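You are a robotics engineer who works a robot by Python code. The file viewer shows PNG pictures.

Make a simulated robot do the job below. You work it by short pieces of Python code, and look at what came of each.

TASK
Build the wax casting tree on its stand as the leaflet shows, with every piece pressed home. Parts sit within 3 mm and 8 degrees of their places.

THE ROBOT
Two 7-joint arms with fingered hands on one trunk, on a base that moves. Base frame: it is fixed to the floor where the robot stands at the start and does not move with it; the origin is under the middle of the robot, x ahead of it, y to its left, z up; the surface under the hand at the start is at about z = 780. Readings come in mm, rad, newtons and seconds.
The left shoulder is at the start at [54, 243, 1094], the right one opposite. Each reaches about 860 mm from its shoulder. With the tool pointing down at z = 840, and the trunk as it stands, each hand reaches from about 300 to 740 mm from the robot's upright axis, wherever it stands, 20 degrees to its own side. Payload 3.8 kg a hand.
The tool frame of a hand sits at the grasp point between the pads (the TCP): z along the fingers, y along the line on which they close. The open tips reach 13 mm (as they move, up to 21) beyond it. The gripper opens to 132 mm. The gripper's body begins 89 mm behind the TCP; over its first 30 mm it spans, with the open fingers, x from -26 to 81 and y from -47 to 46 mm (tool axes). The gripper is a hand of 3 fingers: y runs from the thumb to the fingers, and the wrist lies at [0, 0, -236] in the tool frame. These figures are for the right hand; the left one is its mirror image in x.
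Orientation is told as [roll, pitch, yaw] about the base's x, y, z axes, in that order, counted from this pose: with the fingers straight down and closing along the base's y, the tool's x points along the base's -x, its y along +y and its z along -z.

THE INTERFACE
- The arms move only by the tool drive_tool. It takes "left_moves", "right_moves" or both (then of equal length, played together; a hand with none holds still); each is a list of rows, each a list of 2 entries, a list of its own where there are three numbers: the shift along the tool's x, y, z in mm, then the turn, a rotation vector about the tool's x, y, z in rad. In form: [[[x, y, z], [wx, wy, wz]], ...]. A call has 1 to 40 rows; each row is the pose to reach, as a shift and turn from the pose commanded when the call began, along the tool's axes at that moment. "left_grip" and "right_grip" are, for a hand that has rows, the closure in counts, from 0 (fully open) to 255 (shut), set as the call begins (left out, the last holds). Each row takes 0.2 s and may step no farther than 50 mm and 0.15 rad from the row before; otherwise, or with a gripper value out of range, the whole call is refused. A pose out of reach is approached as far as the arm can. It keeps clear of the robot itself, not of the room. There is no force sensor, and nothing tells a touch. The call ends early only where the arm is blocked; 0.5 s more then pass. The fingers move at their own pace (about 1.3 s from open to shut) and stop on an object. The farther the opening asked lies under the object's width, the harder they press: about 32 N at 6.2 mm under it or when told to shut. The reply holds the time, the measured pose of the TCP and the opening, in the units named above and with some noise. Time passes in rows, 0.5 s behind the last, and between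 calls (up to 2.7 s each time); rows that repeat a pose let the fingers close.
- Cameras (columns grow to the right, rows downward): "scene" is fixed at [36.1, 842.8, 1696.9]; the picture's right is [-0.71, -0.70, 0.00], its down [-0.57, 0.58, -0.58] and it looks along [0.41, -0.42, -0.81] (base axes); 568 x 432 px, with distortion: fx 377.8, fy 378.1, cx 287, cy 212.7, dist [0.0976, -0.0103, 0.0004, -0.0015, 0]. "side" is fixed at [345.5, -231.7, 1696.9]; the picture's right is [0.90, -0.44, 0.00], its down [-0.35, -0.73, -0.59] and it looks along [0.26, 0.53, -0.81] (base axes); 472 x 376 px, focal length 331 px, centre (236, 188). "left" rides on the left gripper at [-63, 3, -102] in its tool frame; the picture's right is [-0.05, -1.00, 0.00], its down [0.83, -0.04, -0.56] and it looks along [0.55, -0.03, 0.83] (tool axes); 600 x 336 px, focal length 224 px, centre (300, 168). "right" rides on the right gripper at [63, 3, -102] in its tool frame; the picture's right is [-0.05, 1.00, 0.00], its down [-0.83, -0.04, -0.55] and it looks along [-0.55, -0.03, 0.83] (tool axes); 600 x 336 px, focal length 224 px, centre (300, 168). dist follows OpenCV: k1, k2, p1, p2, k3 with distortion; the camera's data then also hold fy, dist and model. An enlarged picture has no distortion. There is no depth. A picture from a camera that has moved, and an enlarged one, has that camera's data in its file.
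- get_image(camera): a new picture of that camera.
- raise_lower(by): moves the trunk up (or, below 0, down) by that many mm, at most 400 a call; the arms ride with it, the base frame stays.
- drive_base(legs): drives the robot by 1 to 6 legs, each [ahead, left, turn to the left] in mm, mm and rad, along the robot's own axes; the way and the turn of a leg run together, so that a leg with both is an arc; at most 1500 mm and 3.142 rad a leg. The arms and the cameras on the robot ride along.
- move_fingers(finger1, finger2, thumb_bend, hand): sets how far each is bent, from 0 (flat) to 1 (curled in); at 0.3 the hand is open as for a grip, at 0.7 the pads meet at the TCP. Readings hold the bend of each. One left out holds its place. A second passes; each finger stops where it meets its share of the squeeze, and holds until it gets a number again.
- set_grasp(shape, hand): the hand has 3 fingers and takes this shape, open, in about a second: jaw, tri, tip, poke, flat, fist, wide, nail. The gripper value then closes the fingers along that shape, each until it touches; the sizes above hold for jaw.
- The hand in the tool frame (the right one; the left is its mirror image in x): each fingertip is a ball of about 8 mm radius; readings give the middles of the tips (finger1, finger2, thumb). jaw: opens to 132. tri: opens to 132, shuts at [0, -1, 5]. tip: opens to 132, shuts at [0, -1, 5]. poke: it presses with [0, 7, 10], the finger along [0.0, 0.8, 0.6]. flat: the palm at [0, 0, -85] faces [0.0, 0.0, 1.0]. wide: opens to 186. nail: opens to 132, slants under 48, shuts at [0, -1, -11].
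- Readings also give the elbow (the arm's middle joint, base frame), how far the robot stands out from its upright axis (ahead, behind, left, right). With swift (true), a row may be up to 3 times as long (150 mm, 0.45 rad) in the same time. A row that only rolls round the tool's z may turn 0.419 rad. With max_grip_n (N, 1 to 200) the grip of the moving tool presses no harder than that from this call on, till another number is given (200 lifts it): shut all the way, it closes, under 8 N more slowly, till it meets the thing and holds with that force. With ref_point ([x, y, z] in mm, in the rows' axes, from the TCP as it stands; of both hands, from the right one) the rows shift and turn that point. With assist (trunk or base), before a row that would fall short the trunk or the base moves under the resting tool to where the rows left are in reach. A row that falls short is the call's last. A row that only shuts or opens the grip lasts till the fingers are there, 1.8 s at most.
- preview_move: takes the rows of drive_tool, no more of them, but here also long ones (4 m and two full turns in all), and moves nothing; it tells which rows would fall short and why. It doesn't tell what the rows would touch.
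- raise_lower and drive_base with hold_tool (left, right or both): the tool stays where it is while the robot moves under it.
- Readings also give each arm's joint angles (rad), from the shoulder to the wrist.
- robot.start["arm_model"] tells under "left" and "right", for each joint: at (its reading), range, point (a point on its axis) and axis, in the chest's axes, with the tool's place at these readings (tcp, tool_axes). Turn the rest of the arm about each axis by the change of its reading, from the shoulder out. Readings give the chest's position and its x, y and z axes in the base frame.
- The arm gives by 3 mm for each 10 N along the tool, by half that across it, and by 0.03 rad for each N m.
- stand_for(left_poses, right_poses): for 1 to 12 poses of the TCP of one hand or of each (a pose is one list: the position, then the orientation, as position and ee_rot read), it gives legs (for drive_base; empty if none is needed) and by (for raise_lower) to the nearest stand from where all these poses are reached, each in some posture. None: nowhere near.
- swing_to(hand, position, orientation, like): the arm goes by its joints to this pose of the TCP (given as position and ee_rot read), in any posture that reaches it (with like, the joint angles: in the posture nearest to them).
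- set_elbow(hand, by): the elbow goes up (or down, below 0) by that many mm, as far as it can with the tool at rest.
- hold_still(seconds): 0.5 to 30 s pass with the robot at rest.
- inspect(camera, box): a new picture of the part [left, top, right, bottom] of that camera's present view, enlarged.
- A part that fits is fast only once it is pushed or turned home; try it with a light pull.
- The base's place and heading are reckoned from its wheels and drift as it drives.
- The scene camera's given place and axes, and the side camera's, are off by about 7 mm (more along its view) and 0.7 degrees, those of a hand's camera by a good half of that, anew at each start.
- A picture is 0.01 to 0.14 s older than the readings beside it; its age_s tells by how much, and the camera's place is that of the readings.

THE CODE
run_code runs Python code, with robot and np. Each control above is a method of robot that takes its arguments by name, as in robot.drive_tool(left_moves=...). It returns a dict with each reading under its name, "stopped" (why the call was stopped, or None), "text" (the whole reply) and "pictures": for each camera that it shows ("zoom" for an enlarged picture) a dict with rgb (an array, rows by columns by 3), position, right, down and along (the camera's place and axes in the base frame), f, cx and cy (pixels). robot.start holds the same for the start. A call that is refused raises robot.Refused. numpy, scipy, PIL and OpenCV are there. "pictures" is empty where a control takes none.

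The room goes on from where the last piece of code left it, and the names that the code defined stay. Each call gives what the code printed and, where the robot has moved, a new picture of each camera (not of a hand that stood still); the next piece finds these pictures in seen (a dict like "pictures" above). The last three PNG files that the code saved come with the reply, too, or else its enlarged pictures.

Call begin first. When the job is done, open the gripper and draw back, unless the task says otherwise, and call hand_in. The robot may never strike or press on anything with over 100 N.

Request:
begin()

```text
The code runs in /workdir/runs/start0.
time_s: 0.0
left_position: [268.8, 347.3, 1078.3]
left_ee_rot: [0.0, 0.0, 0.002]
left_opening: 131.8
left_shape: jaw
left_bend: [0.3, 0.3, 0.3]
left_fingertips: [[-12.7, 74.1, 5.0], [13.1, 73.8, 4.8], [-0.7, -75.5, 3.6]]
left_joint angles: [0.134, 1.773, 1.052, 2.234, -0.902, 2.011, -0.585]
left_elbow: [103.8, 555.7, 1173.2]
right_position: [369.8, 41.1, 1009.3]
right_ee_rot: [0.0, -0.002, -0.001]
right_opening: 131.9
right_shape: jaw
right_bend: [0.3, 0.3, 0.3]
right_fingertips: [[12.7, 73.9, 4.9], [-12.6, 74.2, 5.1], [-0.5, -74.8, 4.4]]
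right_joint angles: [1.939, 0.48, -0.855, 1.847, 1.688, -1.991, 0.232]
right_elbow: [401.8, -230.8, 1121.9]
trunk travel left (down, up): [-402.0, 80.0]
robot x, y, heading: [-3.1, 1.0, 0.003]
stands out: [460.0, 280.0, 622.0, 310.0]
chest position: [32.9, 0.5, 1103.4]
chest axes: [[0.9163, 0.0, -0.4004], [0.0, 1.0, 0.0], [0.4004, 0.0, 0.9163]]
at 0 s; pictures: scene, right, left, side
```

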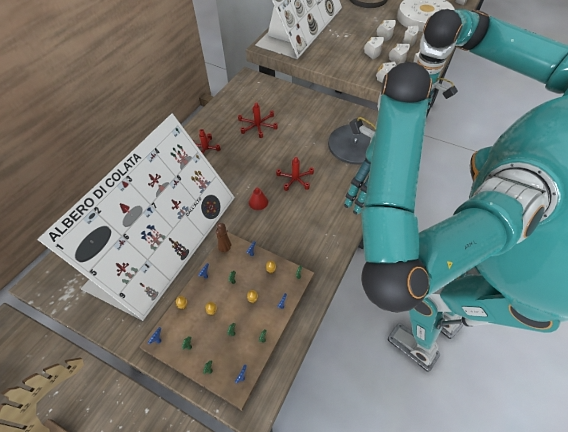

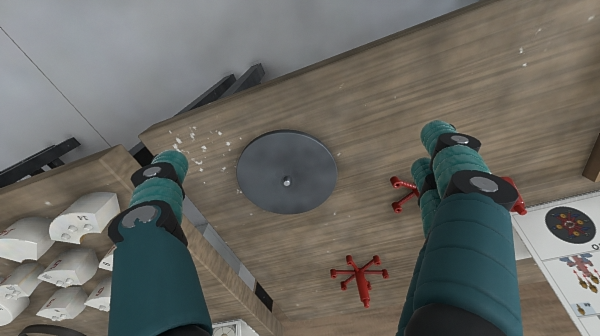

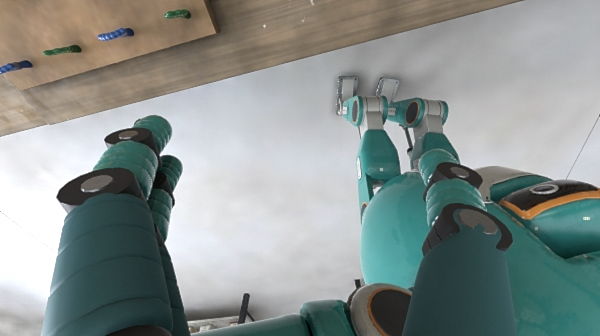

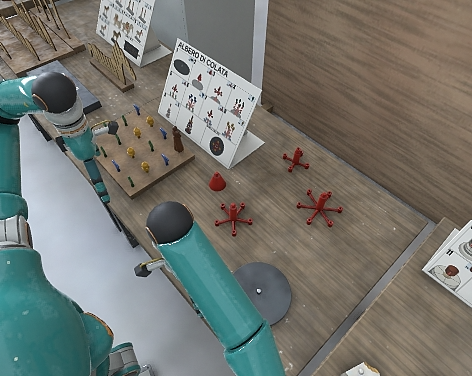

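```python
from PIL import Image
import json
print(robot.start.keys())
print(json.dumps(robot.start['arm_model'],default=str))
for k,p in robot.start['pictures'].items():
    print(k,{a:b for a,b in p.items() if a!='rgb'})
def save(rgb,name,s=1):
    im=Image.fromarray(np.asarray(rgb).astype(np.uint8))
    if s!=1: im=im.resize((int(im.width*s),int(im.height*s)),Image.LANCZOS)
    im.save(name)
r=robot.inspect(camera='scene',box=[30,105,245,325]); print(r['text']); z1=r['pictures']['zoom']; print(z1['rgb'].shape)
r=robot.inspect(camera='side',box=[150,30,270,175]); z2=r['pictures']['zoom']
r=robot.inspect(camera='scene',box=[130,210,330,415]); z3=r['pictures']['zoom']
```

```text
dict_keys(['stopped', 'text', 'time_s', 'left_position', 'left_ee_rot', 'left_opening', 'left_shape', 'left_bend', 'left_fingertips', 'left_joint angles', 'left_elbow', 'right_position', 'right_ee_rot', 'right_opening', 'right_shape', 'right_bend', 'right_fingertips', 'right_joint angles', 'right_elbow', 'trunk travel left (down, up)', 'robot x, y, heading', 'stands out', 'chest position', 'chest axes', 'pictures', 'arm_model'])
{"left": {"at": [0.13404, 1.77308, 1.05208, 2.23437, -0.90321, 2.00992, -0.58503], "range": [[-1.15192, 2.96706], [-0.40143, 2.56563], [-2.56563, 2.56563], [0.03491, 2.51327], [-2.86234, 2.86234], [-2.00713, 2.00713], [-3.00197, 3.00197]], "point": [[20.0, 173.9, 0.0], [22.7, 242.9, 0.2], [24.0, 337.6, 19.7], [38.1, 552.9, 92.0], [72.6, 500.4, 169.4], [130.9, 347.8, 288.8], [153.0, 347.8, 238.4]], "axis": [[0.0, -0.9553, -0.2955], [0.991, -0.0395, 0.1277], [-0.013, -0.9794, -0.2017], [0.9266, 0.064, -0.3706], [-0.2881, 0.7543, -0.59], [0.7636, 0.5527, 0.3339], [-0.4006, 0.0, 0.9163]], "slides": [false, false, false, false, false, false, false], "tcp": [225.6, 347.8, 72.3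], "tool_axes": [[-0.9163, -0.0006, -0.4006], [-0.0005, 1.0, -0.0002], [0.4006, 0.0, -0.9163]]}, "right": {"at": [1.93976, 0.48066, -0.85469, 1.84691, 1.68756, -1.99142, 0.23213], "range": [[-1.15192, 2.96706], [-0.40143, 2.56563], [-2.56563, 2.56563], [0.03491, 2.51327], [-2.86234, 2.86234], [-2.00713, 2.00713], [-3.00197, 3.00197]], "point": [[20.0, -173.9, 0.0], [39.0, -234.7, 26.5], [127.8, -241.2, 64.4], [331.6, -229.5, 165.1], [322.9, -139.5, 207.2], [250.8, 40.2, 265.8], [272.9, 40.2, 215.4]], "axis": [[0.0, -0.9553, 0.2955], [0.3606, -0.2756, -0.8911], [0.9175, -0.0669, 0.392], [-0.3821, -0.4215, 0.8224], [-0.3562, 0.8883, 0.2898], [0.8914, 0.2301, 0.3905], [0.4012, 0.0001, -0.916]], "slides": [false, false, false, false, false, false, false], "tcp": [345.6, 40.3, 49.3], "tool_axes": [[-0.916, 0.0, -0.4012], [0.0, 1.0, 0.0001], [0.4012, 0.0001, -0.916]]}}
scene {'position': array([  36.1,  842.8, 1696.9]), 'right': array([-0.7138, -0.7004,  0.    ]), 'down': array([-0.5684,  0.5793, -0.5842]), 'along': array([ 0.4091, -0.417 , -0.8116]), 'f': 377.8, 'cx': 287.0, 'cy': 212.7, 'fy': 378.1, 'dist': array([ 0.0976, -0.0103,  0.0004, -0.0015,  0.    ]), 'model': 'radial', 'age_s': 0.027}
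right {'position': array([ 307.1,   43. , 1110.6]), 'right': array([ 5.110e-02,  9.986e-01, -2.000e-04]), 'down': array([ 0.8299, -0.0423,  0.5562]), 'along': array([ 0.5555, -0.0286, -0.831 ]), 'f': 223.6, 'cx': 300.0, 'cy': 168.0, 'age_s': 0.016}
left {'position': array([ 331.4,  350.1, 1181.5]), 'right': array([ 5.390e-02, -9.985e-01, -3.000e-04]), 'down': array([-0.8307, -0.045 ,  0.5549]), 'along': array([-0.5541, -0.0296, -0.8319]), 'f': 223.6, 'cx': 300.0, 'cy': 168.0, 'age_s': 0.032}
side {'position': array([ 345.5, -231.7, 1696.9]), 'right': array([ 0.9004, -0.4351,  0.    ]), 'down': array([-0.3525, -0.7295, -0.5861]), 'along': array([ 0.255 ,  0.5278, -0.8102]), 'f': 330.7, 'cx': 236.0, 'cy': 188.0, 'age_s': 0.02}
1.99 times; it has an f, cx and cy of its own
(434, 568, 3)
at 0 s; pictures: 002_zoom.png, 003_zoom.png, 004_zoom.png
```

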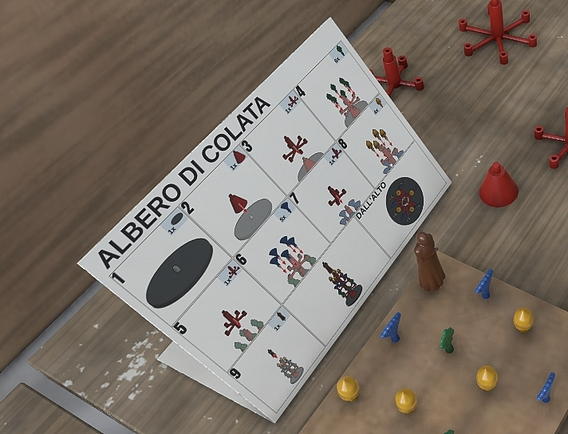

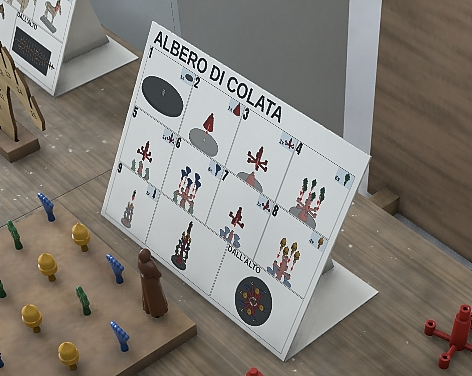

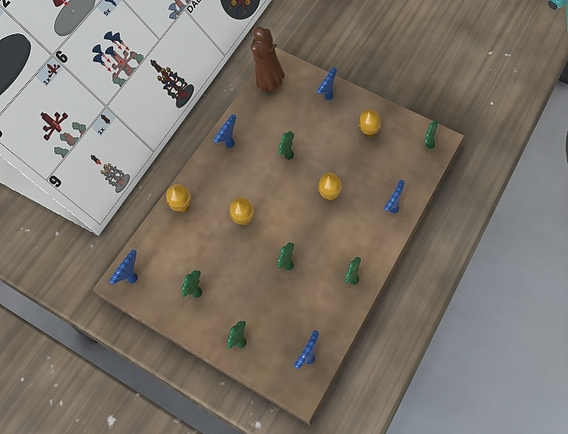

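```python
import cv2
def cam_ray(p,u,v):
    u=np.asarray(u,float);v=np.asarray(v,float)
    if 'dist' in p and p['dist'] is not None:
        K=np.array([[p['f'],0,p['cx']],[0,p.get('fy',p['f']),p['cy']],[0,0,1]])
        xy=cv2.undistortPoints(np.array([[[u,v]]],float),K,np.array(p['dist'])).ravel()
        x,y=xy
    else:
        x=(u-p['cx'])/p['f']; y=(v-p['cy'])/p.get('fy',p['f'])
    d=np.array(p['along'])+x*np.array(p['right'])+y*np.array(p['down'])
    return np.array(p['position'],float),d/np.linalg.norm(d)
def on_z(p,u,v,z):
    o,d=cam_ray(p,u,v); return o+d*(z-o[2])/d[2]
def proj(p,X):
    X=np.atleast_2d(np.array(X,float))-np.array(p['position'])
    c=np.stack([X@np.array(p['right']),X@np.array(p['down']),X@np.array(p['along'])],1)
    if 'dist' in p and p['dist'] is not None:
        K=np.array([[p['f'],0,p['cx']],[0,p.get('fy',p['f']),p['cy']],[0,0,1]])
        return cv2.projectPoints(c,np.zeros(3),np.zeros(3),K,np.array(p['dist']))[0].reshape(-1,2)
    return np.stack([p['cx']+p['f']*c[:,0]/c[:,2],p['cy']+p.get('fy',p['f'])*c[:,1]/c[:,2]],1)
def tri(obs):
    A=np.zeros((3,3));b=np.zeros(3);R=[]
    for p,u,v in obs:
        o,d=cam_ray(p,u,v);M=np.eye(3)-np.outer(d,d);A+=M;b+=M@o;R.append((o,M))
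    X=np.linalg.solve(A,b)
    return X,[round(float(np.linalg.norm(M@(X-o))),1) for o,M in R]
np.set_printoptions(precision=2,suppress=True,linewidth=150)
cs={'TL':((78,263),(153,21)),'TR':((331,17),(371,154)),'BR':((451,184),(285,360)),'BL':((275,422),(101,213))}
L={}
for k,(a,b) in cs.items():
    X,e=tri([(z1,*a),(z2,*b)]);L[k]=X;print(k,X,e)
zs=[]
for box in ([165,55,215,115],[195,70,245,130],[160,85,210,145],[185,105,245,170]):
    zs.append(robot.inspect(camera='side',box=box)['pictures']['zoom'])
```

```text
TL [ 657.72  891.73 1046.99] [5.5, 5.5]
TR [ 785.71  492.51 1051.43] [2.0, 2.0]
BR [646.62 448.58 786.  ] [0.6, 0.6]
BL [515.26 846.57 786.15] [3.8, 3.8]
at 0 s; pictures: 006_zoom.png, 007_zoom.png, 008_zoom.png
```

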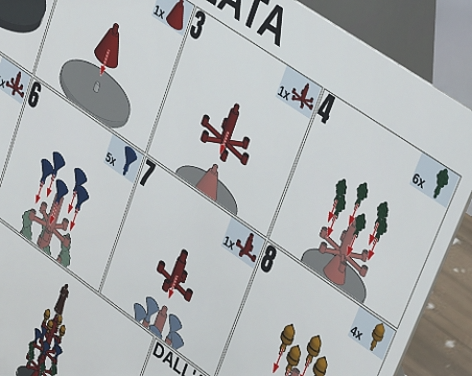

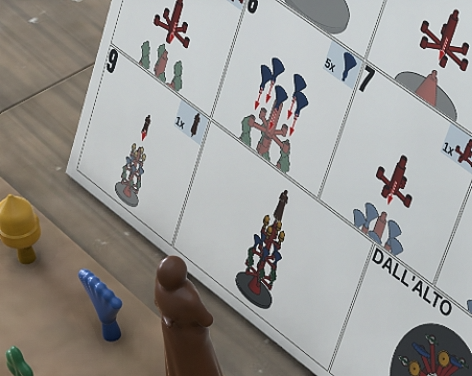

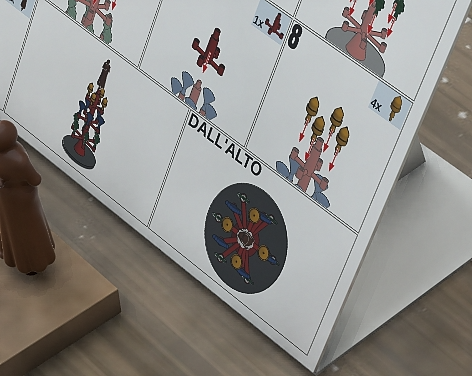

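```python
def rectify(p,O,U,V,w,h,s):
    # O origin, U,V unit vectors, w,h mm, s px/mm
    xs,ys=np.meshgrid(np.arange(int(w*s))/s,np.arange(int(h*s))/s)
    X=O+xs[...,None]*U+ys[...,None]*V
    uv=proj(p,X.reshape(-1,3)).reshape(xs.shape+(2,)).astype(np.float32)
    im=cv2.remap(np.ascontiguousarray(p['rgb']),uv[...,0],uv[...,1],cv2.INTER_CUBIC)
    H,W=p['rgb'].shape[:2]
    m=(uv[...,0]>1)&(uv[...,0]<W-2)&(uv[...,1]>1)&(uv[...,1]<H-2)
    return im,m
U=(L['TR']-L['TL']+L['BR']-L['BL']);U/=np.linalg.norm(U)
V=(L['BL']-L['TL']+L['BR']-L['TR']);V-=U*(V@U);V/=np.linalg.norm(V)
O=L['TL']-10*U-10*V
mos=None
for y in (30,80,120):
  for x in (150,195):
    z=robot.inspect(camera='side',box=[x,y,x+75,y+60])['pictures']['zoom']
    im,m=rectify(z,O,U,V,440,320,3)
    if mos is None: mos=np.zeros_like(im)
    mos[m]=im[m]
save(mos,'leaf.png')
za=robot.inspect(camera='side',box=[195,135,355,245])['pictures']['zoom'];save(za['rgb'],'a.png',2)
zb=robot.inspect(camera='right',box=[220,115,420,315])['pictures']['zoom'];save(zb['rgb'],'b.png',2)
```

```text
at 0 s; pictures: leaf.png, a.png, b.png
```

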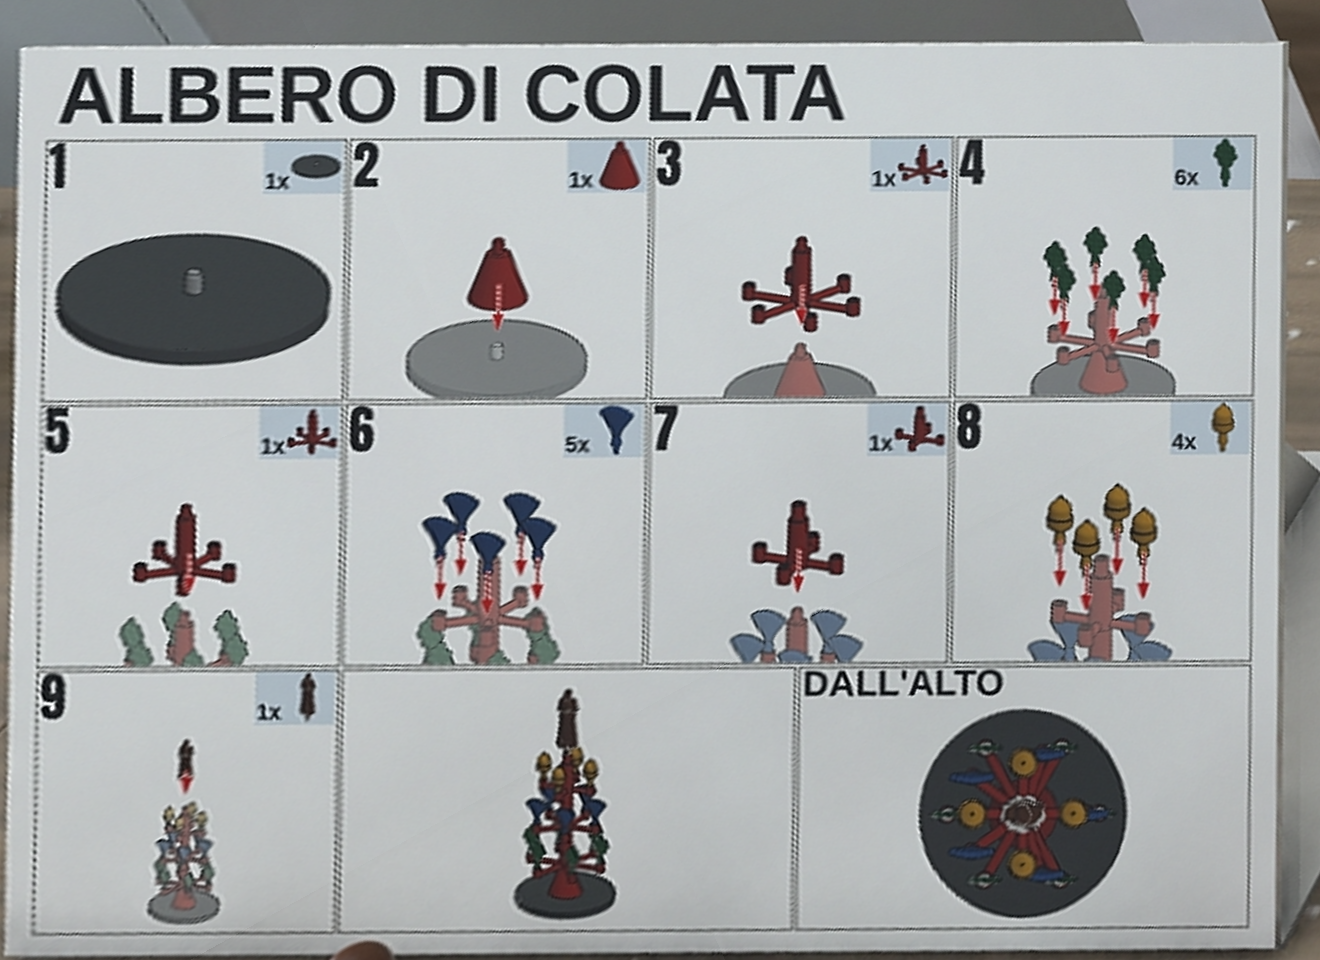

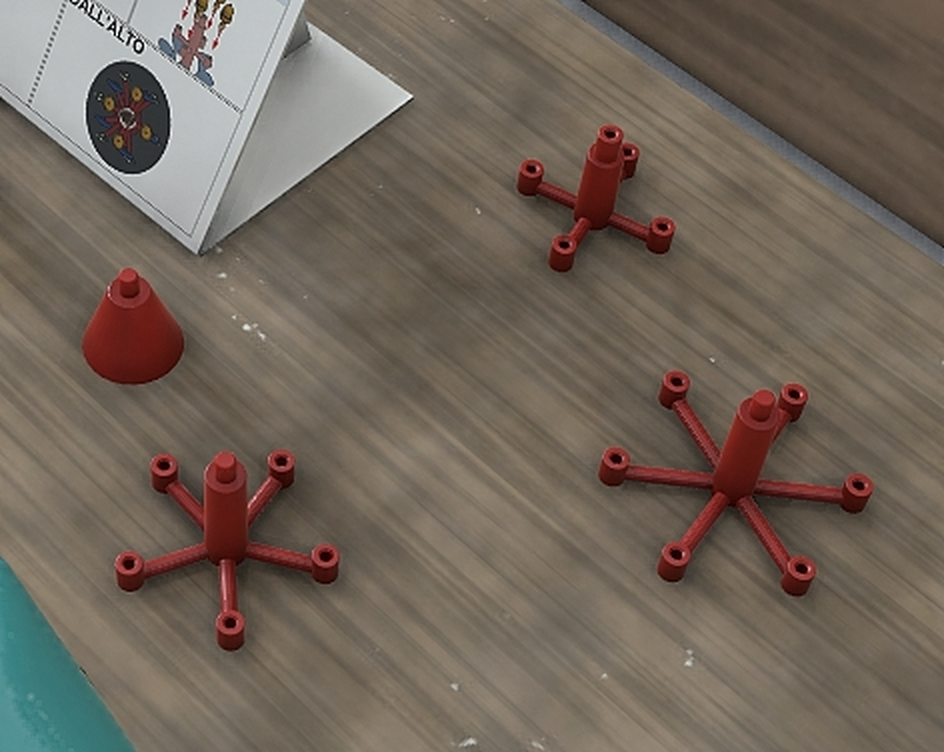

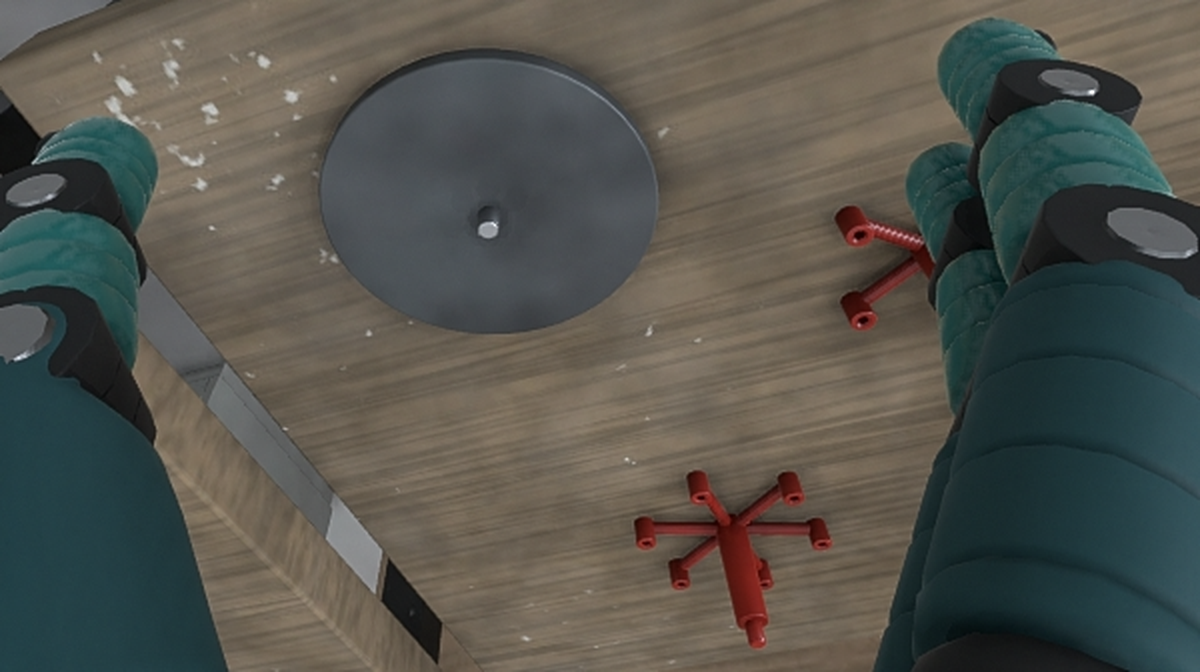

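```python
zt=robot.inspect(camera='side',box=[200,125,240,165])['pictures']['zoom']
im,m=rectify(zt,O+295*U+220*V,U,V,95,95,9);save(im,'top.png')
zc=robot.inspect(camera='scene',box=[185,90,385,240])['pictures']['zoom'];save(zc['rgb'],'a.png',2)
zd=robot.inspect(camera='side',box=[85,100,205,200])['pictures']['zoom'];save(zd['rgb'],'b.png',2)
```

```text
at 0 s; pictures: top.png, a.png, b.png
```

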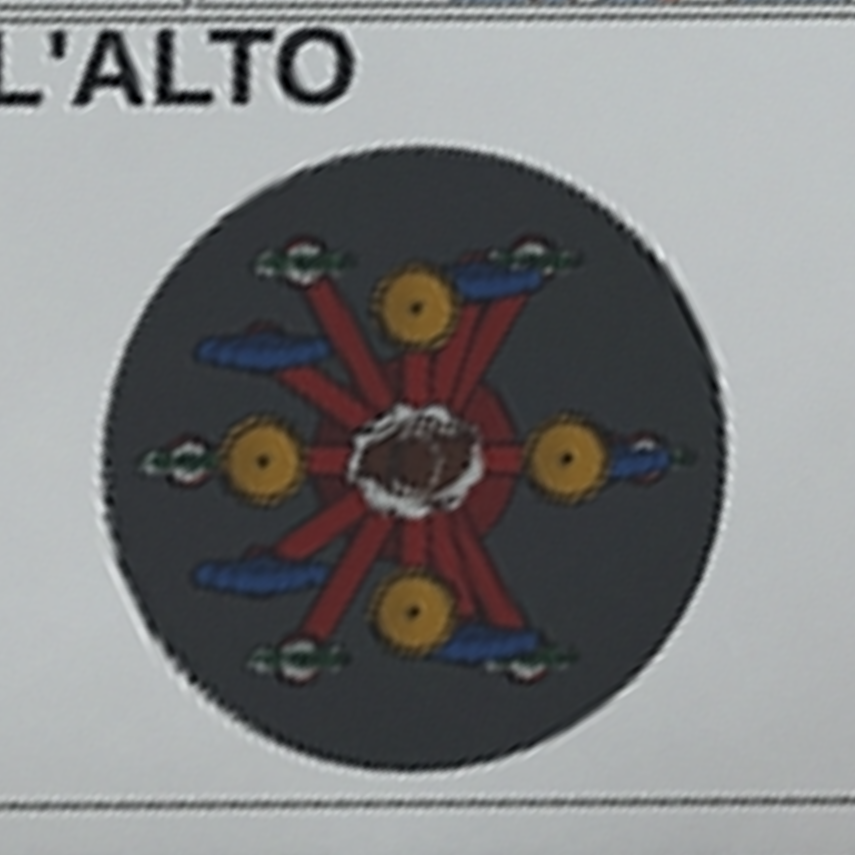

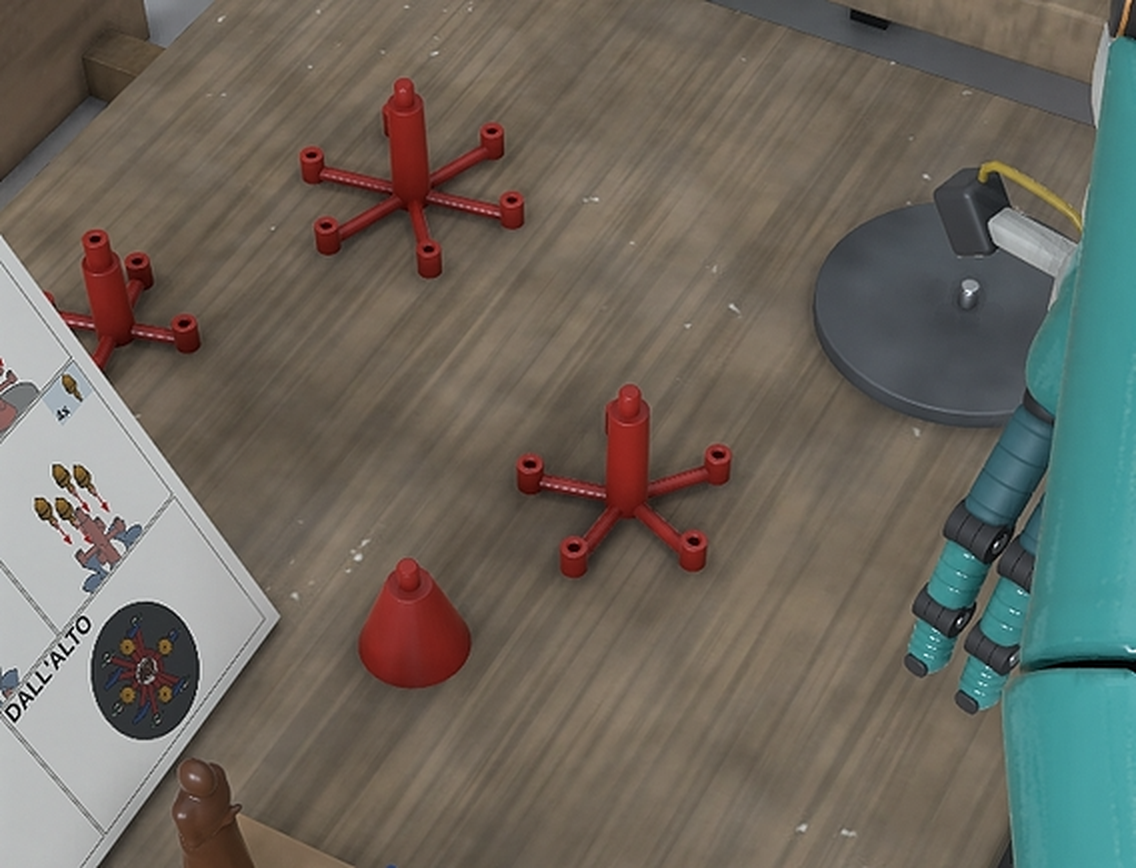

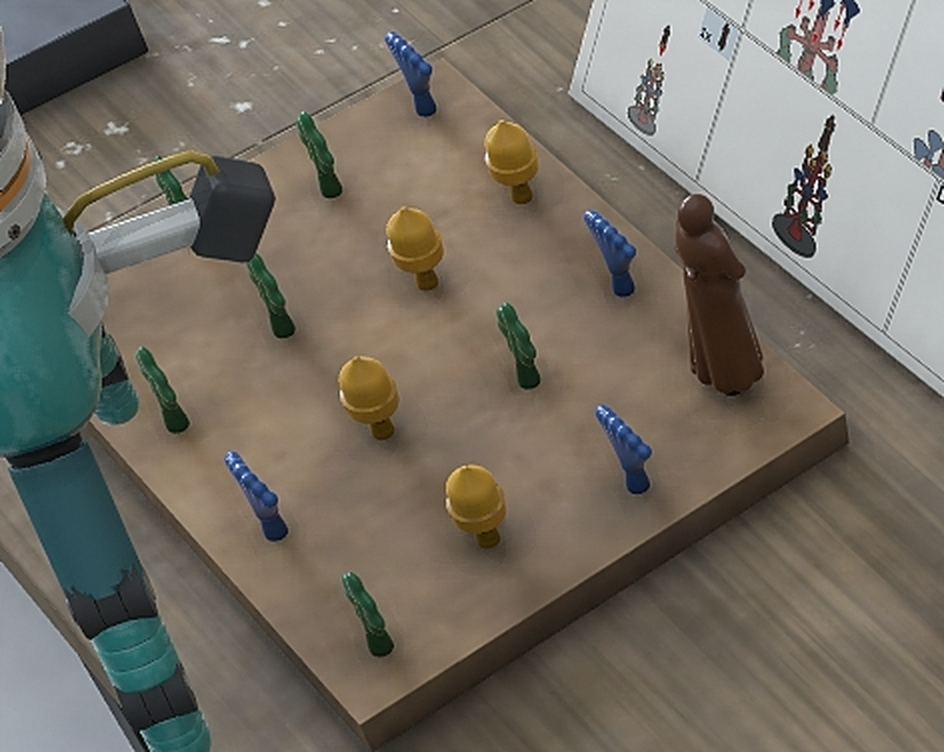

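```python
def h2(p,u,v,s=2): return (p,(u+0.5)/s-0.5,(v+0.5)/s-0.5)
pts={'cone_top':((406,568),(128,275)),'t5_top':((629,394),(225,461)),'t6_top':((403,87),(762,398)),'t4_top':((95,239),(610,133)),
't5_a':((530,464),(281,460)),'t5_b':((573,547),(163,465)),'t5_c':((693,541),(128,563)),'t5_d':((718,454),(230,623)),
't6_a':((312,156),(794,394)),'t6_b':((327,226),(676,381)),'t6_c':((428,249),(613,459)),'t6_d':((512,201),(674,554)),'t6_e':((492,132),(799,568)),
't4_a':((186,324),(563,244)),'t4_b':((138,262),(661,228))}
W0={}
for k,(a,b) in pts.items():
    X,e=tri([h2(zc,*a),h2(za,*b)]);W0[k]=X;print(k,X,e)
print('pin',tri([h2(zc,970,287),h2(zb,488,229)]))
bp={'fig':((262,33),(695,208)),'b1':((326,97),(638,488)),'g1':((429,146),(381,650)),'y1':((369,112),(468,466)),'b2':((228,145),(624,290)),'g2':((288,156),(528,383)),'y2':((330,175),(358,358)),'b3':((394,211),(276,535)),
'y3':((176,186),(504,121)),'y4':((240,199),(405,208)),'g3':((288,266),(283,332)),'g4':((354,281),(177,427)),'b4':((130,281),(426,110)),'g5':((195,294),(332,192))}
for k,(a,b) in bp.items():
    X,e=tri([(z3,*a),h2(zd,*b)]);W0[k]=X;print(k,X,e)
print(tri([(z3,463,135),h2(zd,362,724)]))
print(on_z(zb,*h2(zb,320,195)[1:],790),on_z(zb,*h2(zb,658,195)[1:],790))
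```

```text
cone_top [584.65 406.64 846.4 ] [2.0, 2.0]
t5_top [572.75 256.9  870.68] [1.2, 1.2]
t6_top [839.2  171.06 871.59] [1.6, 1.6]
t4_top [876.86 372.93 858.45] [2.8, 2.8]
t5_a [619.72 285.   801.75] [1.4, 1.4]
t5_b [560.69 310.56 801.27] [1.8, 1.8]
t5_c [518.05 262.22 801.28] [1.2, 1.2]
t5_d [550.88 206.36 801.62] [1.0, 1.0]
t6_a [898.51 199.48 801.99] [1.7, 1.7]
t6_b [843.73 235.65 802.27] [1.7, 1.7]
t6_c [784.44 206.74 802.34] [2.4, 2.4]
t6_d [780.39 141.18 802.1 ] [1.3, 1.3]
t6_e [834.85 105.26 802.42] [1.4, 1.4]
t4_a [838.92 349.14 802.43] [2.2, 2.2]
t4_b [899.6  335.45 801.47] [3.1, 3.1]
pin (array([533.61,   9.1 , 810.16]), [3.0, 3.0])
fig [513.99 585.72 922.94] [1.1, 1.1]
b1 [455.94 550.55 800.96] [3.7, 3.7]
g1 [320.46 509.56 800.99] [2.0, 2.0]
y1 [383.26 547.03 854.79] [1.0, 1.0]
b2 [491.35 676.75 800.56] [3.6, 3.6]
g2 [429.09 636.09 801.55] [3.4, 3.4]
y2 [356.99 631.44 855.55] [1.5, 1.5]
b3 [293.98 596.11 799.68] [1.4, 1.4]
y3 [465.61 757.32 855.71] [2.8, 2.8]
y4 [404.32 718.03 856.01] [2.7, 2.7]
g3 [330.42 721.69 800.62] [3.1, 3.1]
g4 [268.35 682.43 799.83] [2.0, 2.0]
b4 [439.93 851.83 798.35] [4.1, 4.1]
g5 [378.51 811.   798.95] [3.8, 3.8]
(array([301.41, 471.5 , 803.52]), [1.0, 1.0])
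[526.08 -79.6  790.  ] [535.06  96.34 790.  ]
at 0 s; pictures: none, as the robot has not moved
```

```python
import time
from scipy.spatial.transform import Rotation as Rot
R0=np.diag([-1.,1.,-1.])
def R_of(rpy): return Rot.from_euler('xyz',rpy).as_matrix()@R0
def rpy_of(R): return Rot.from_matrix(R@R0.T).as_euler('xyz')
rs=[robot.hold_still(seconds=0.5) for i in range(8)]
for h in ('left','right'):
    P=np.array([r[h+'_position'] for r in rs]);E=np.array([r[h+'_ee_rot'] for r in rs]);J=np.array([r[h+'_joint angles'] for r in rs])
    print(h,P.mean(0),P.std(0),E.mean(0)*1000,E.std(0)*1000,J.std(0)*1000)
print(np.array([r['robot x, y, heading'] for r in rs]))
print(rs[-1]['text'])
print(rs[-1]['left_position'],rs[-1]['left_ee_rot'])
yw=np.radians(-72)
for yw in (np.radians(-72),np.radians(108),np.radians(18)):
    poses=[[440,852,835,0,0,yw],[243,770,835,0,0,yw],[514,586,880,0,0,yw],[320,510,835,0,0,yw],[553,-53,900,0,0,yw],[533,9,1120,0,0,yw]]
    try:
        r=robot.stand_for(left_poses=poses);print(r['text'])
    except Exception as e: print(e)
zr=robot.inspect(camera='scene',box=[330,80,568,400])['pictures']['zoom']
```

```text
left [ 268.8  347.3 1078.3] [0. 0. 0.] [0. 0. 2.] [0. 0. 0.] [0.   0.   0.   0.   0.66 0.   0.  ]
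right [ 369.8   41.1 1009.3] [0. 0. 0.] [ 0.  -1.5 -1. ] [0.   0.87 0.  ] [0. 0. 0. 0. 0. 0. 0.]
[[-3.1  1.   0. ]
 [-3.1  1.   0. ]
 [-3.1  1.   0. ]
 [-3.1  1.   0. ]
 [-3.1  1.   0. ]
 [-3.1  1.   0. ]
 [-3.1  1.   0. ]
 [-3.1  1.   0. ]]
time_s: 4.1
left_position: [268.8, 347.3, 1078.3]
left_ee_rot: [0.0, 0.0, 0.002]
left_opening: 131.8
left_shape: jaw
left_bend: [0.3, 0.3, 0.3]
left_fingertips: [[-12.7, 74.1, 5.0], [13.1, 73.8, 4.8], [-0.7, -75.5, 3.6]]
left_joint angles: [0.134, 1.773, 1.052, 2.234, -0.902, 2.011, -0.585]
left_elbow: [103.8, 555.7, 1173.2]
right_position: [369.8, 41.1, 1009.3]
right_ee_rot: [0.0, -0.002, -0.001]
right_opening: 131.9
right_shape: jaw
right_bend: [0.3, 0.3, 0.3]
right_fingertips: [[12.7, 73.9, 4.9], [-12.6, 74.2, 5.1], [-0.5, -74.8, 4.4]]
right_joint angles: [1.939, 0.48, -0.855, 1.847, 1.688, -1.991, 0.232]
right_elbow: [401.8, -230.8, 1121.9]
trunk travel left (down, up): [-402.0, 80.0]
robot x, y, heading: [-3.1, 1.0, 0.003]
stands out: [460.0, 280.0, 622.0, 310.0]
chest position: [32.9, 0.5, 1103.4]
chest axes: [[0.9163, 0.0, -0.4004], [0.0, 1.0, 0.0], [0.4004, 0.0, 0.9163]]
[268.8, 347.3, 1078.3] [0.0, 0.0, 0.002]
legs: [[150.0, 225.0, 0.0], [0.0, 0.0, -1.047]]
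by: 0.0
legs: [[75.0, 225.0, 0.0], [0.0, 0.0, -1.047]]
by: -100.0
legs: [[0.0, 225.0, 0.0], [0.0, 0.0, -1.047]]
by: 0.0
at 4 s; pictures: scene, side, 031_zoom.png
```

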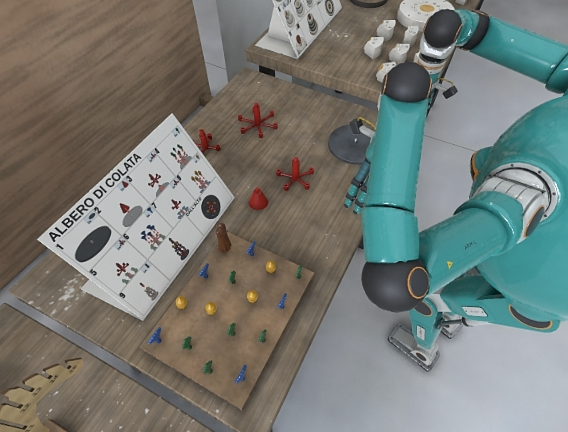

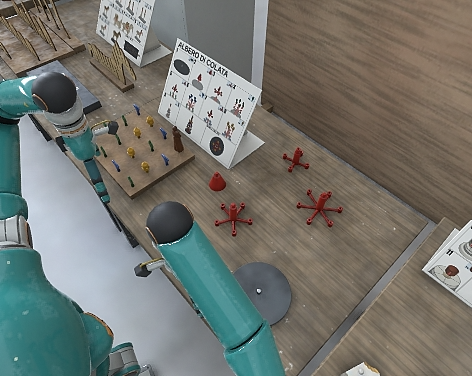

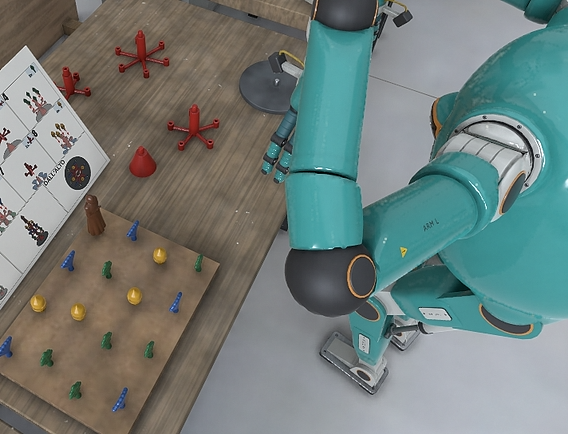

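```python
AM=robot.start['arm_model']
from scipy.optimize import least_squares
def rod(a,t):
    a=np.array(a);a=a/np.linalg.norm(a);K=np.array([[0,-a[2],a[1]],[a[2],0,-a[0]],[-a[1],a[0],0]])
    return np.eye(3)+np.sin(t)*K+(1-np.cos(t))*K@K
def fk(h,q):
    m=AM[h];R=np.eye(3);t=np.zeros(3);pts=[]
    for i in range(7):
        p=np.array(m['point'][i]);pts.append(R@p+t)
        Ri=rod(m['axis'][i],q[i]-m['at'][i]);ti=p-Ri@p
        t=R@ti+t;R=R@Ri
    return R@np.array(m['tcp'])+t,R@np.array(m['tool_axes']).T,np.array(pts)
last=rs[-1]
def chest(r): return np.array(r['chest position']),np.array(r['chest axes']).T
c,C=chest(last)
for h in ('left','right'):
    p,R,pts=fk(h,last[h+'_joint angles']);print(c+C@p,rpy_of(C@R));print(c+pts@C.T)
out=[]
for sh in ('tri','tip','nail','jaw'):
    r=robot.set_grasp(shape=sh,hand='right')
    print(sh,r['right_opening'],r['right_fingertips'],r['right_bend'])
    for g in (200,235,255):
        r=robot.drive_tool(right_moves=[[[0,0,0],[0,0,0]]],right_grip=g)
        print('  ',g,r['right_opening'],r['right_fingertips'],r['right_bend'],r['right_position'],list(r['pictures'].keys()))
        if g==235: out.append(robot.inspect(camera='right',box=[170,20,430,200])['pictures']['zoom']['rgb'])
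save(np.vstack([np.hstack(out[:2]),np.hstack(out[2:])]),'a.png')
```

```text
[ 268.26  348.4  1079.34] [-0.  0.  0.]
[[  51.23  174.4  1095.39]
 [  53.78  243.4  1094.49]
 [  62.78  338.1  1111.83]
 [ 104.64  553.41 1172.42]
 [ 167.27  500.95 1229.54]
 [ 268.55  348.4  1315.64]
 [ 268.53  348.4  1260.61]]
[ 368.97   40.95 1009.8 ] [0. 0. 0.]
[[  51.23 -173.4  1095.39]
 [  79.25 -234.2  1112.05]
 [ 175.79 -240.66 1111.14]
 [ 402.86 -228.86 1121.59]
 [ 411.73 -138.84 1163.61]
 [ 369.11   40.87 1246.14]
 [ 369.11   40.87 1191.11]]
tri 131.9 [[12.7, 73.9, 4.9], [-12.6, 74.2, 5.1], [-0.5, -74.8, 4.4]] [0.3, 0.3, 0.3]
   200 29.1 [[11.5, 22.5, 5.0], [-12.3, 22.3, 5.4], [1.1, -24.2, 3.9]] [0.62, 0.62, 0.61] [369.8, 41.1, 1009.3] []
   235 10.1 [[12.3, 10.9, 3.6], [-11.8, 11.2, 3.6], [-1.0, -11.0, 2.5]] [0.69, 0.69, 0.68] [369.8, 41.1, 1009.3] []
   255 0.0 [[11.9, 4.3, 4.1], [-12.9, 4.1, 4.4], [-0.6, -3.3, 3.0]] [0.72, 0.72, 0.7] [369.8, 41.1, 1009.3] []
tip 131.7 [[11.7, 71.8, 6.2], [-12.3, 71.9, 6.1], [0.2, -71.1, 5.8]] [0.31, 0.31, 0.32]
   200 29.1 [[11.9, 21.2, 4.9], [-12.1, 20.6, 4.7], [-1.0, -22.7, 3.9]] [0.62, 0.62, 0.61] [369.8, 41.1, 1009.3] []
   235 10.2 [[12.4, 13.5, 5.2], [-11.9, 12.9, 4.7], [-0.6, -12.9, 4.1]] [0.67, 0.67, 0.67] [369.8, 41.1, 1009.3] []
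   255 0.1 [[11.9, 3.0, 4.4], [-12.4, 2.6, 4.0], [-0.1, -3.2, 1.9]] [0.72, 0.72, 0.72] [369.8, 41.1, 1009.3] []
nail 121.9 [[12.0, 67.6, 7.8], [-12.1, 66.9, 8.0], [-0.6, -69.8, 6.7]] [0.34, 0.34, 0.33]
   200 29.8 [[11.9, 23.0, -11.4], [-12.1, 22.2, -10.9], [0.1, -24.0, -11.7]] [0.66, 0.66, 0.5] [369.8, 41.1, 1009.3] []
   235 9.3 [[11.4, 10.4, -12.5], [-12.1, 10.4, -11.9], [-0.4, -13.2, -13.1]] [0.73, 0.73, 0.89] [369.8, 41.1, 1009.3] []
   255 0.0 [[12.1, 3.8, -12.2], [-12.0, 3.6, -12.0], [-0.2, -5.5, -13.3]] [0.76, 0.76, 0.89] [369.8, 41.1, 1009.3] []
jaw 128.4 [[12.1, 70.1, 7.1], [-12.0, 69.8, 6.7], [-0.6, -72.3, 5.8]] [0.32, 0.32, 0.32]
   200 27.7 [[11.8, 21.0, 5.6], [-11.9, 21.1, 5.0], [0.1, -22.6, 4.2]] [0.62, 0.62, 0.62] [369.8, 41.1, 1009.3] []
   235 10.0 [[12.7, 11.3, 3.6], [-11.7, 10.7, 4.6], [-0.1, -11.1, 2.3]] [0.69, 0.69, 0.67] [369.8, 41.1, 1009.3] []
   255 0.0 [[12.4, 1.9, 3.4], [-11.9, 2.0, 3.4], [0.0, -2.8, 1.9]] [0.73, 0.73, 0.73] [369.8, 41.1, 1009.3] []
at 26 s; pictures: scene, right, side, a.png
```

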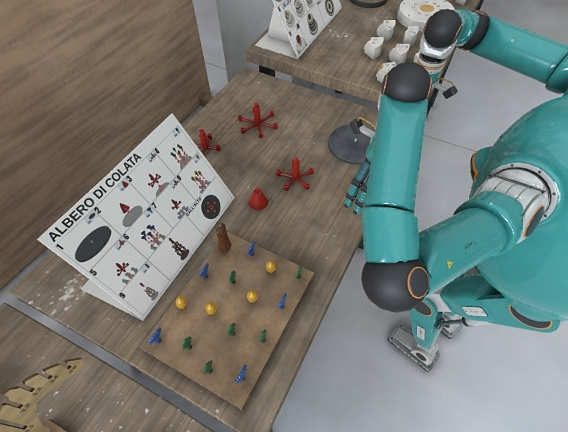

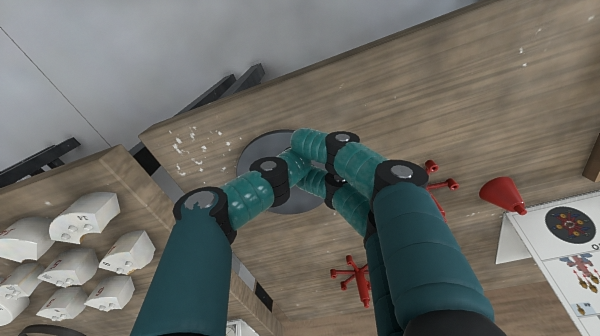

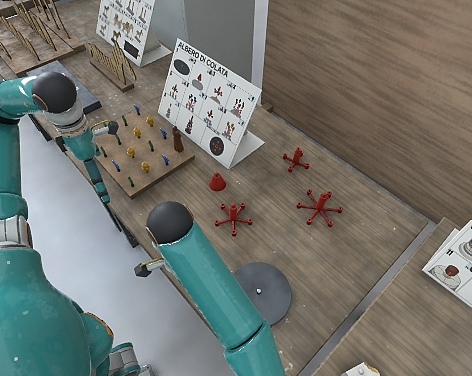

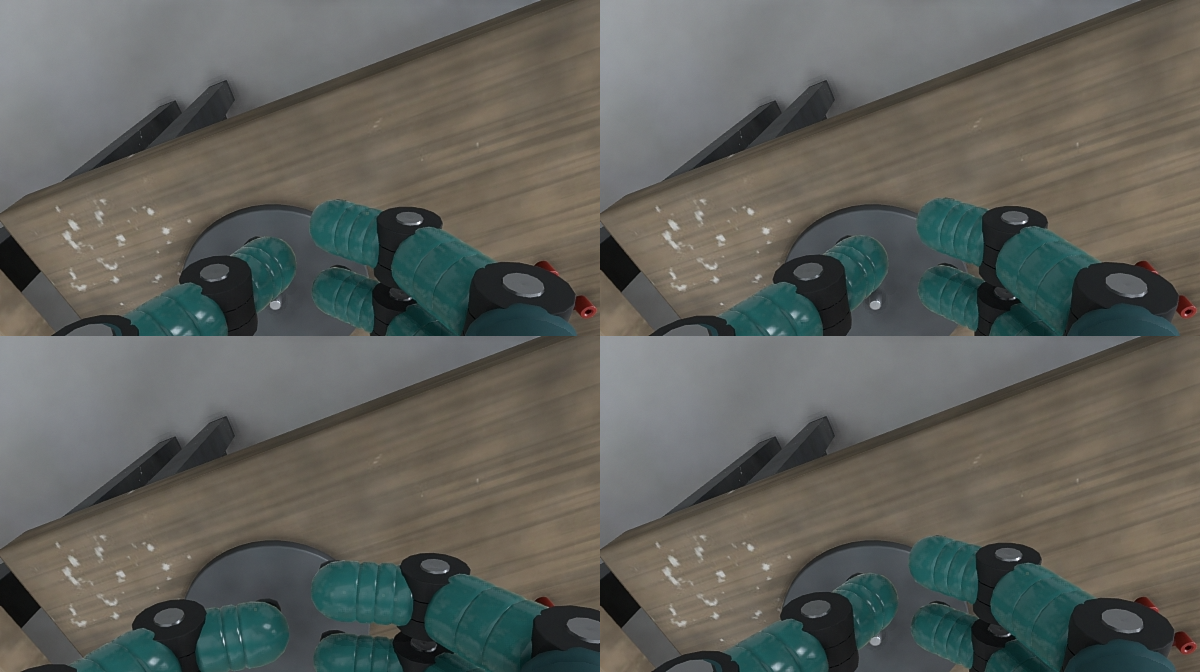

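```python
pr=seen['right']
print([on_z(pr,*q,780) for q in [(139,136),(300,74),(470,12)]])
ps=seen['scene']
print([on_z(ps,*q,780) for q in [(273,430),(362,240),(8,290),(240,68),(376,115)]])
CMD={h:[np.array(robot.start[h+'_position'],float),np.eye(3)@R0] for h in ('left','right')}
CMD['left'][0]=np.array([268.5,347.8,1078.8]);CMD['right'][0]=np.array([369.5,41.,1009.5])
LOG=[]
def meas(r,h): return np.array(r[h+'_position'],float),R_of(r[h+'_ee_rot'])
def rows_to(h,p,R,step=25,rstep=0.1,n=None):
    p0,Rc=CMD[h];d=Rc.T@(np.array(p,float)-p0);w=Rot.from_matrix(Rc.T@R).as_rotvec()
    if n is None: n=max(1,int(np.ceil(max(np.linalg.norm(d)/step,np.linalg.norm(w)/rstep))))
    return [[(d*k/n).tolist(),(w*k/n).tolist()] for k in range(1,n+1)]
def go(h,p=None,R=None,step=30,rstep=0.12,grip=None,force=None,hold=0,quiet=False,**kw):
    global last
    p=CMD[h][0].copy() if p is None else np.array(p,float);R=CMD[h][1] if R is None else R
    while True:
        rows=rows_to(h,p,R,step,rstep);part=len(rows)+hold>40
        if part:
            rows=rows[:30];pt=CMD[h][0]+CMD[h][1]@np.array(rows[-1][0]);Rt=CMD[h][1]@Rot.from_rotvec(rows[-1][1]).as_matrix()
        else: rows=rows+[rows[-1]]*hold;pt,Rt=p,R
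        a={h+'_moves':rows}
        if grip is not None: a[h+'_grip']=int(grip)
        if force is not None: a['max_grip_n']=force
        r=robot.drive_tool(**a,**kw);last=r
        pm,Rm=meas(r,h);e=pm-pt;er=Rot.from_matrix(Rm@Rt.T).as_rotvec()
        CMD[h]=[pt.copy(),Rt.copy()]
        LOG.append((h,pt,Rt,pm,Rm,r[h+'_joint angles'],r['stopped']))
        if not quiet or r['stopped']: print(h,'at',pm,'err',e,'mrad',np.round(er*1000),'open',r[h+'_opening'],'chest',r['chest position'],r['stopped'] or '')
        if r['stopped']:
            print(r['text'][:500]);CMD[h]=[pm,Rm];raise RuntimeError('stopped')
        if not part: return r
def Rz(deg,pitch=0,roll=0): return R_of(np.radians([roll,pitch,deg]))
def prev(h,p,R):
    r=robot.preview_move(**{h+'_moves':rows_to(h,p,R,n=10)});print(r['text']);return r
prev('left',[330,600,1020],Rz(-72))
```

```text
[array([ 452.35, -226.27,  780.  ]), array([371.25,  39.66, 780.  ]), array([311.24, 249.15, 780.  ])]
[array([130.72, 787.21, 780.  ]), array([279.94, 290.79, 780.  ]), array([ 828.62, 1028.25,  780.  ]), array([1138.14,   -9.65,  780.  ]), array([ 573.25, -165.93,  780.  ])]
every row is in reach
left fingertips at the last pose, as now bent (base frame): [[404.0, 612.0, 1015.0], [397.0, 634.0, 1015.0], [259.0, 577.0, 1016.0]]
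at 26 s; pictures: scene, side
```

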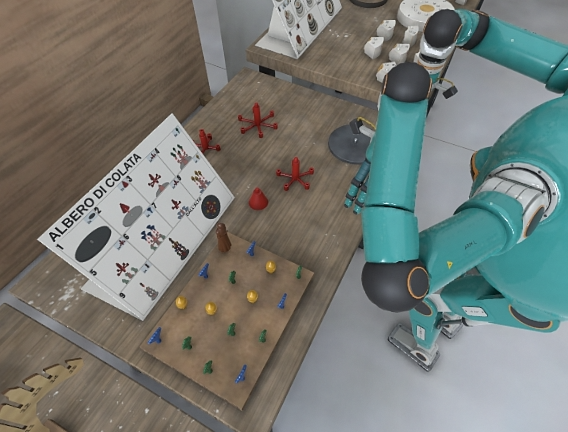

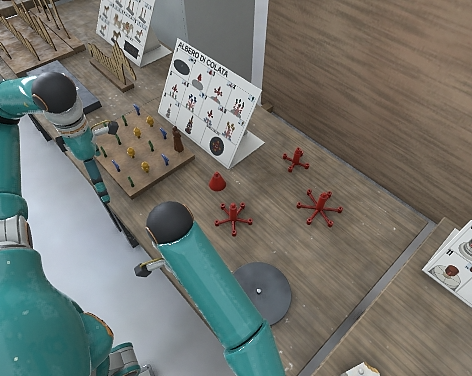

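```python
r=go('left',[350,590,1020],Rz(-73))
print(r['left_joint angles'],r['stands out'],r['robot x, y, heading'])
z=robot.inspect(camera='left',box=[150,60,450,330])['pictures']['zoom'];save(z['rgb'],'a.png',2)
```

```text
left at [ 348.2  589.1 1019. ] err [-1.8 -0.9 -1. ] mrad [-3.  3.  1.] open 131.8 chest [33.3, -1.1, 1103.4] 
[-0.443, 1.689, 1.155, 1.536, -1.414, 1.888, -2.847] [460.0, 280.0, 644.0, 310.0] [-3.1, 1.0, 0.003]
at 29 s; pictures: scene, left, side, a.png
```

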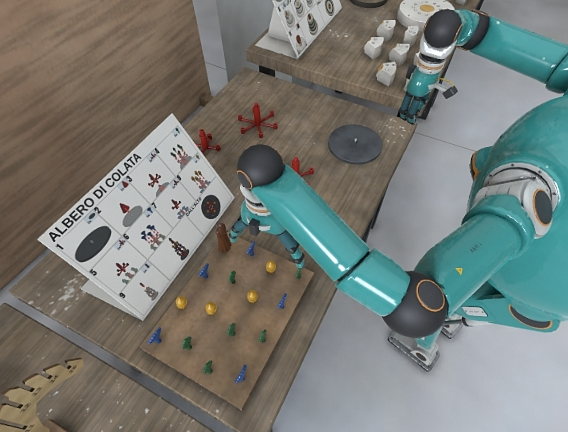

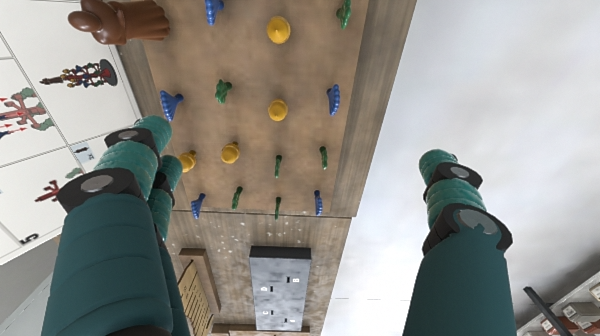

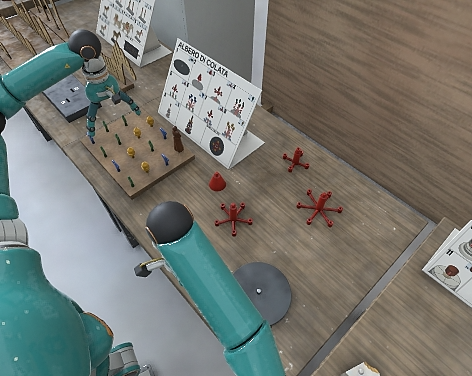

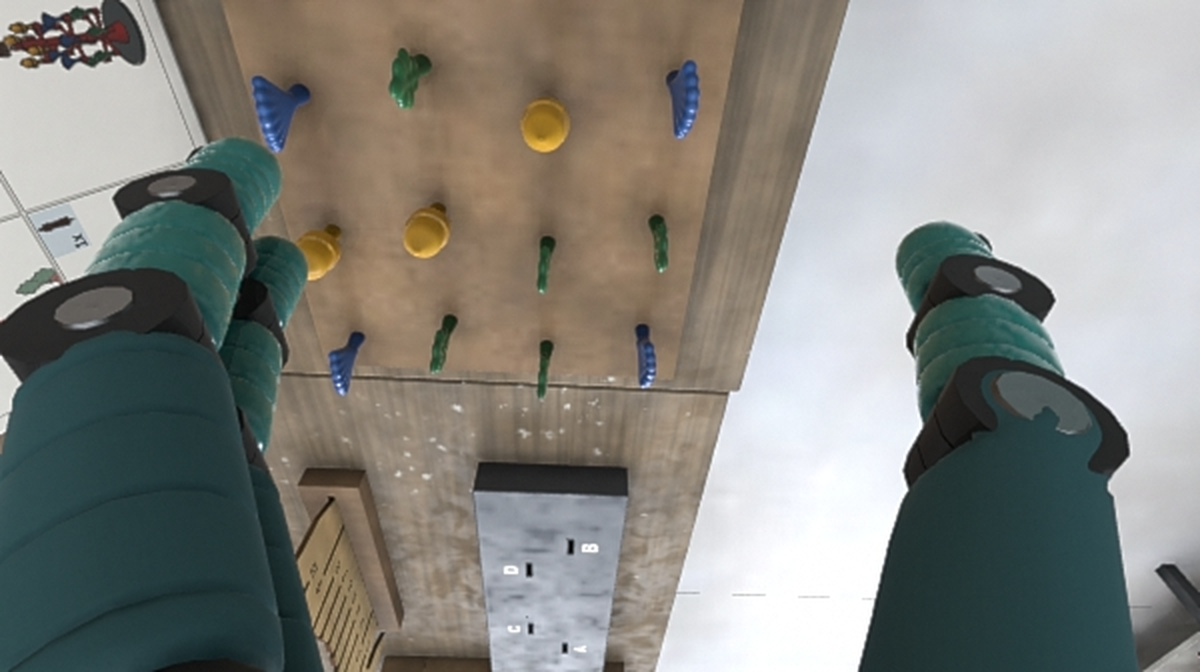

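```python
r=go('left',[300,590,1030],Rz(17),step=30)
r=go('left',[220,620,1040],Rz(90))
Rl=Rz(90)@Rot.from_rotvec([0,np.radians(35),0]).as_matrix();print(Rl[:,2])
prev('left',[200,560,1040],Rl)
r=go('left',[200,560,1040],Rl)
print(r['left_joint angles'],r['stands out'])
p=robot.get_image(camera='left')['pictures']['left'];print(p['position'],p['along']);save(p['rgb'],'a.png',2)
```

```text
left at [ 298.1  589.  1028.2] err [-1.9 -1.  -1.8] mrad [ 1. -2.  3.] open 131.8 chest [34.8, -0.3, 1100.4] 
left at [ 221.1  620.2 1038.8] err [ 1.1  0.2 -1.2] mrad [4. 2. 1.] open 131.8 chest [33.6, -0.8, 1103.4] 
[-0.   -0.57 -0.82]
every row is in reach
left fingertips at the last pose, as now bent (base frame): [[126.0, 567.0, 1029.0], [126.0, 547.0, 1042.0], [275.0, 558.0, 1036.0]]
left at [ 200.5  559.7 1039.7] err [ 0.5 -0.3 -0.3] mrad [3. 0. 1.] open 131.8 chest [34.5, -0.3, 1100.6] 
[-0.92, 1.367, 1.487, 1.48, -0.838, 2.018, -0.215] [461.0, 280.0, 751.0, 310.0]
[ 196.4  668.9 1087.4] [ 0.03 -0.93 -0.36]
at 36 s; pictures: scene, left, side, a.png
```

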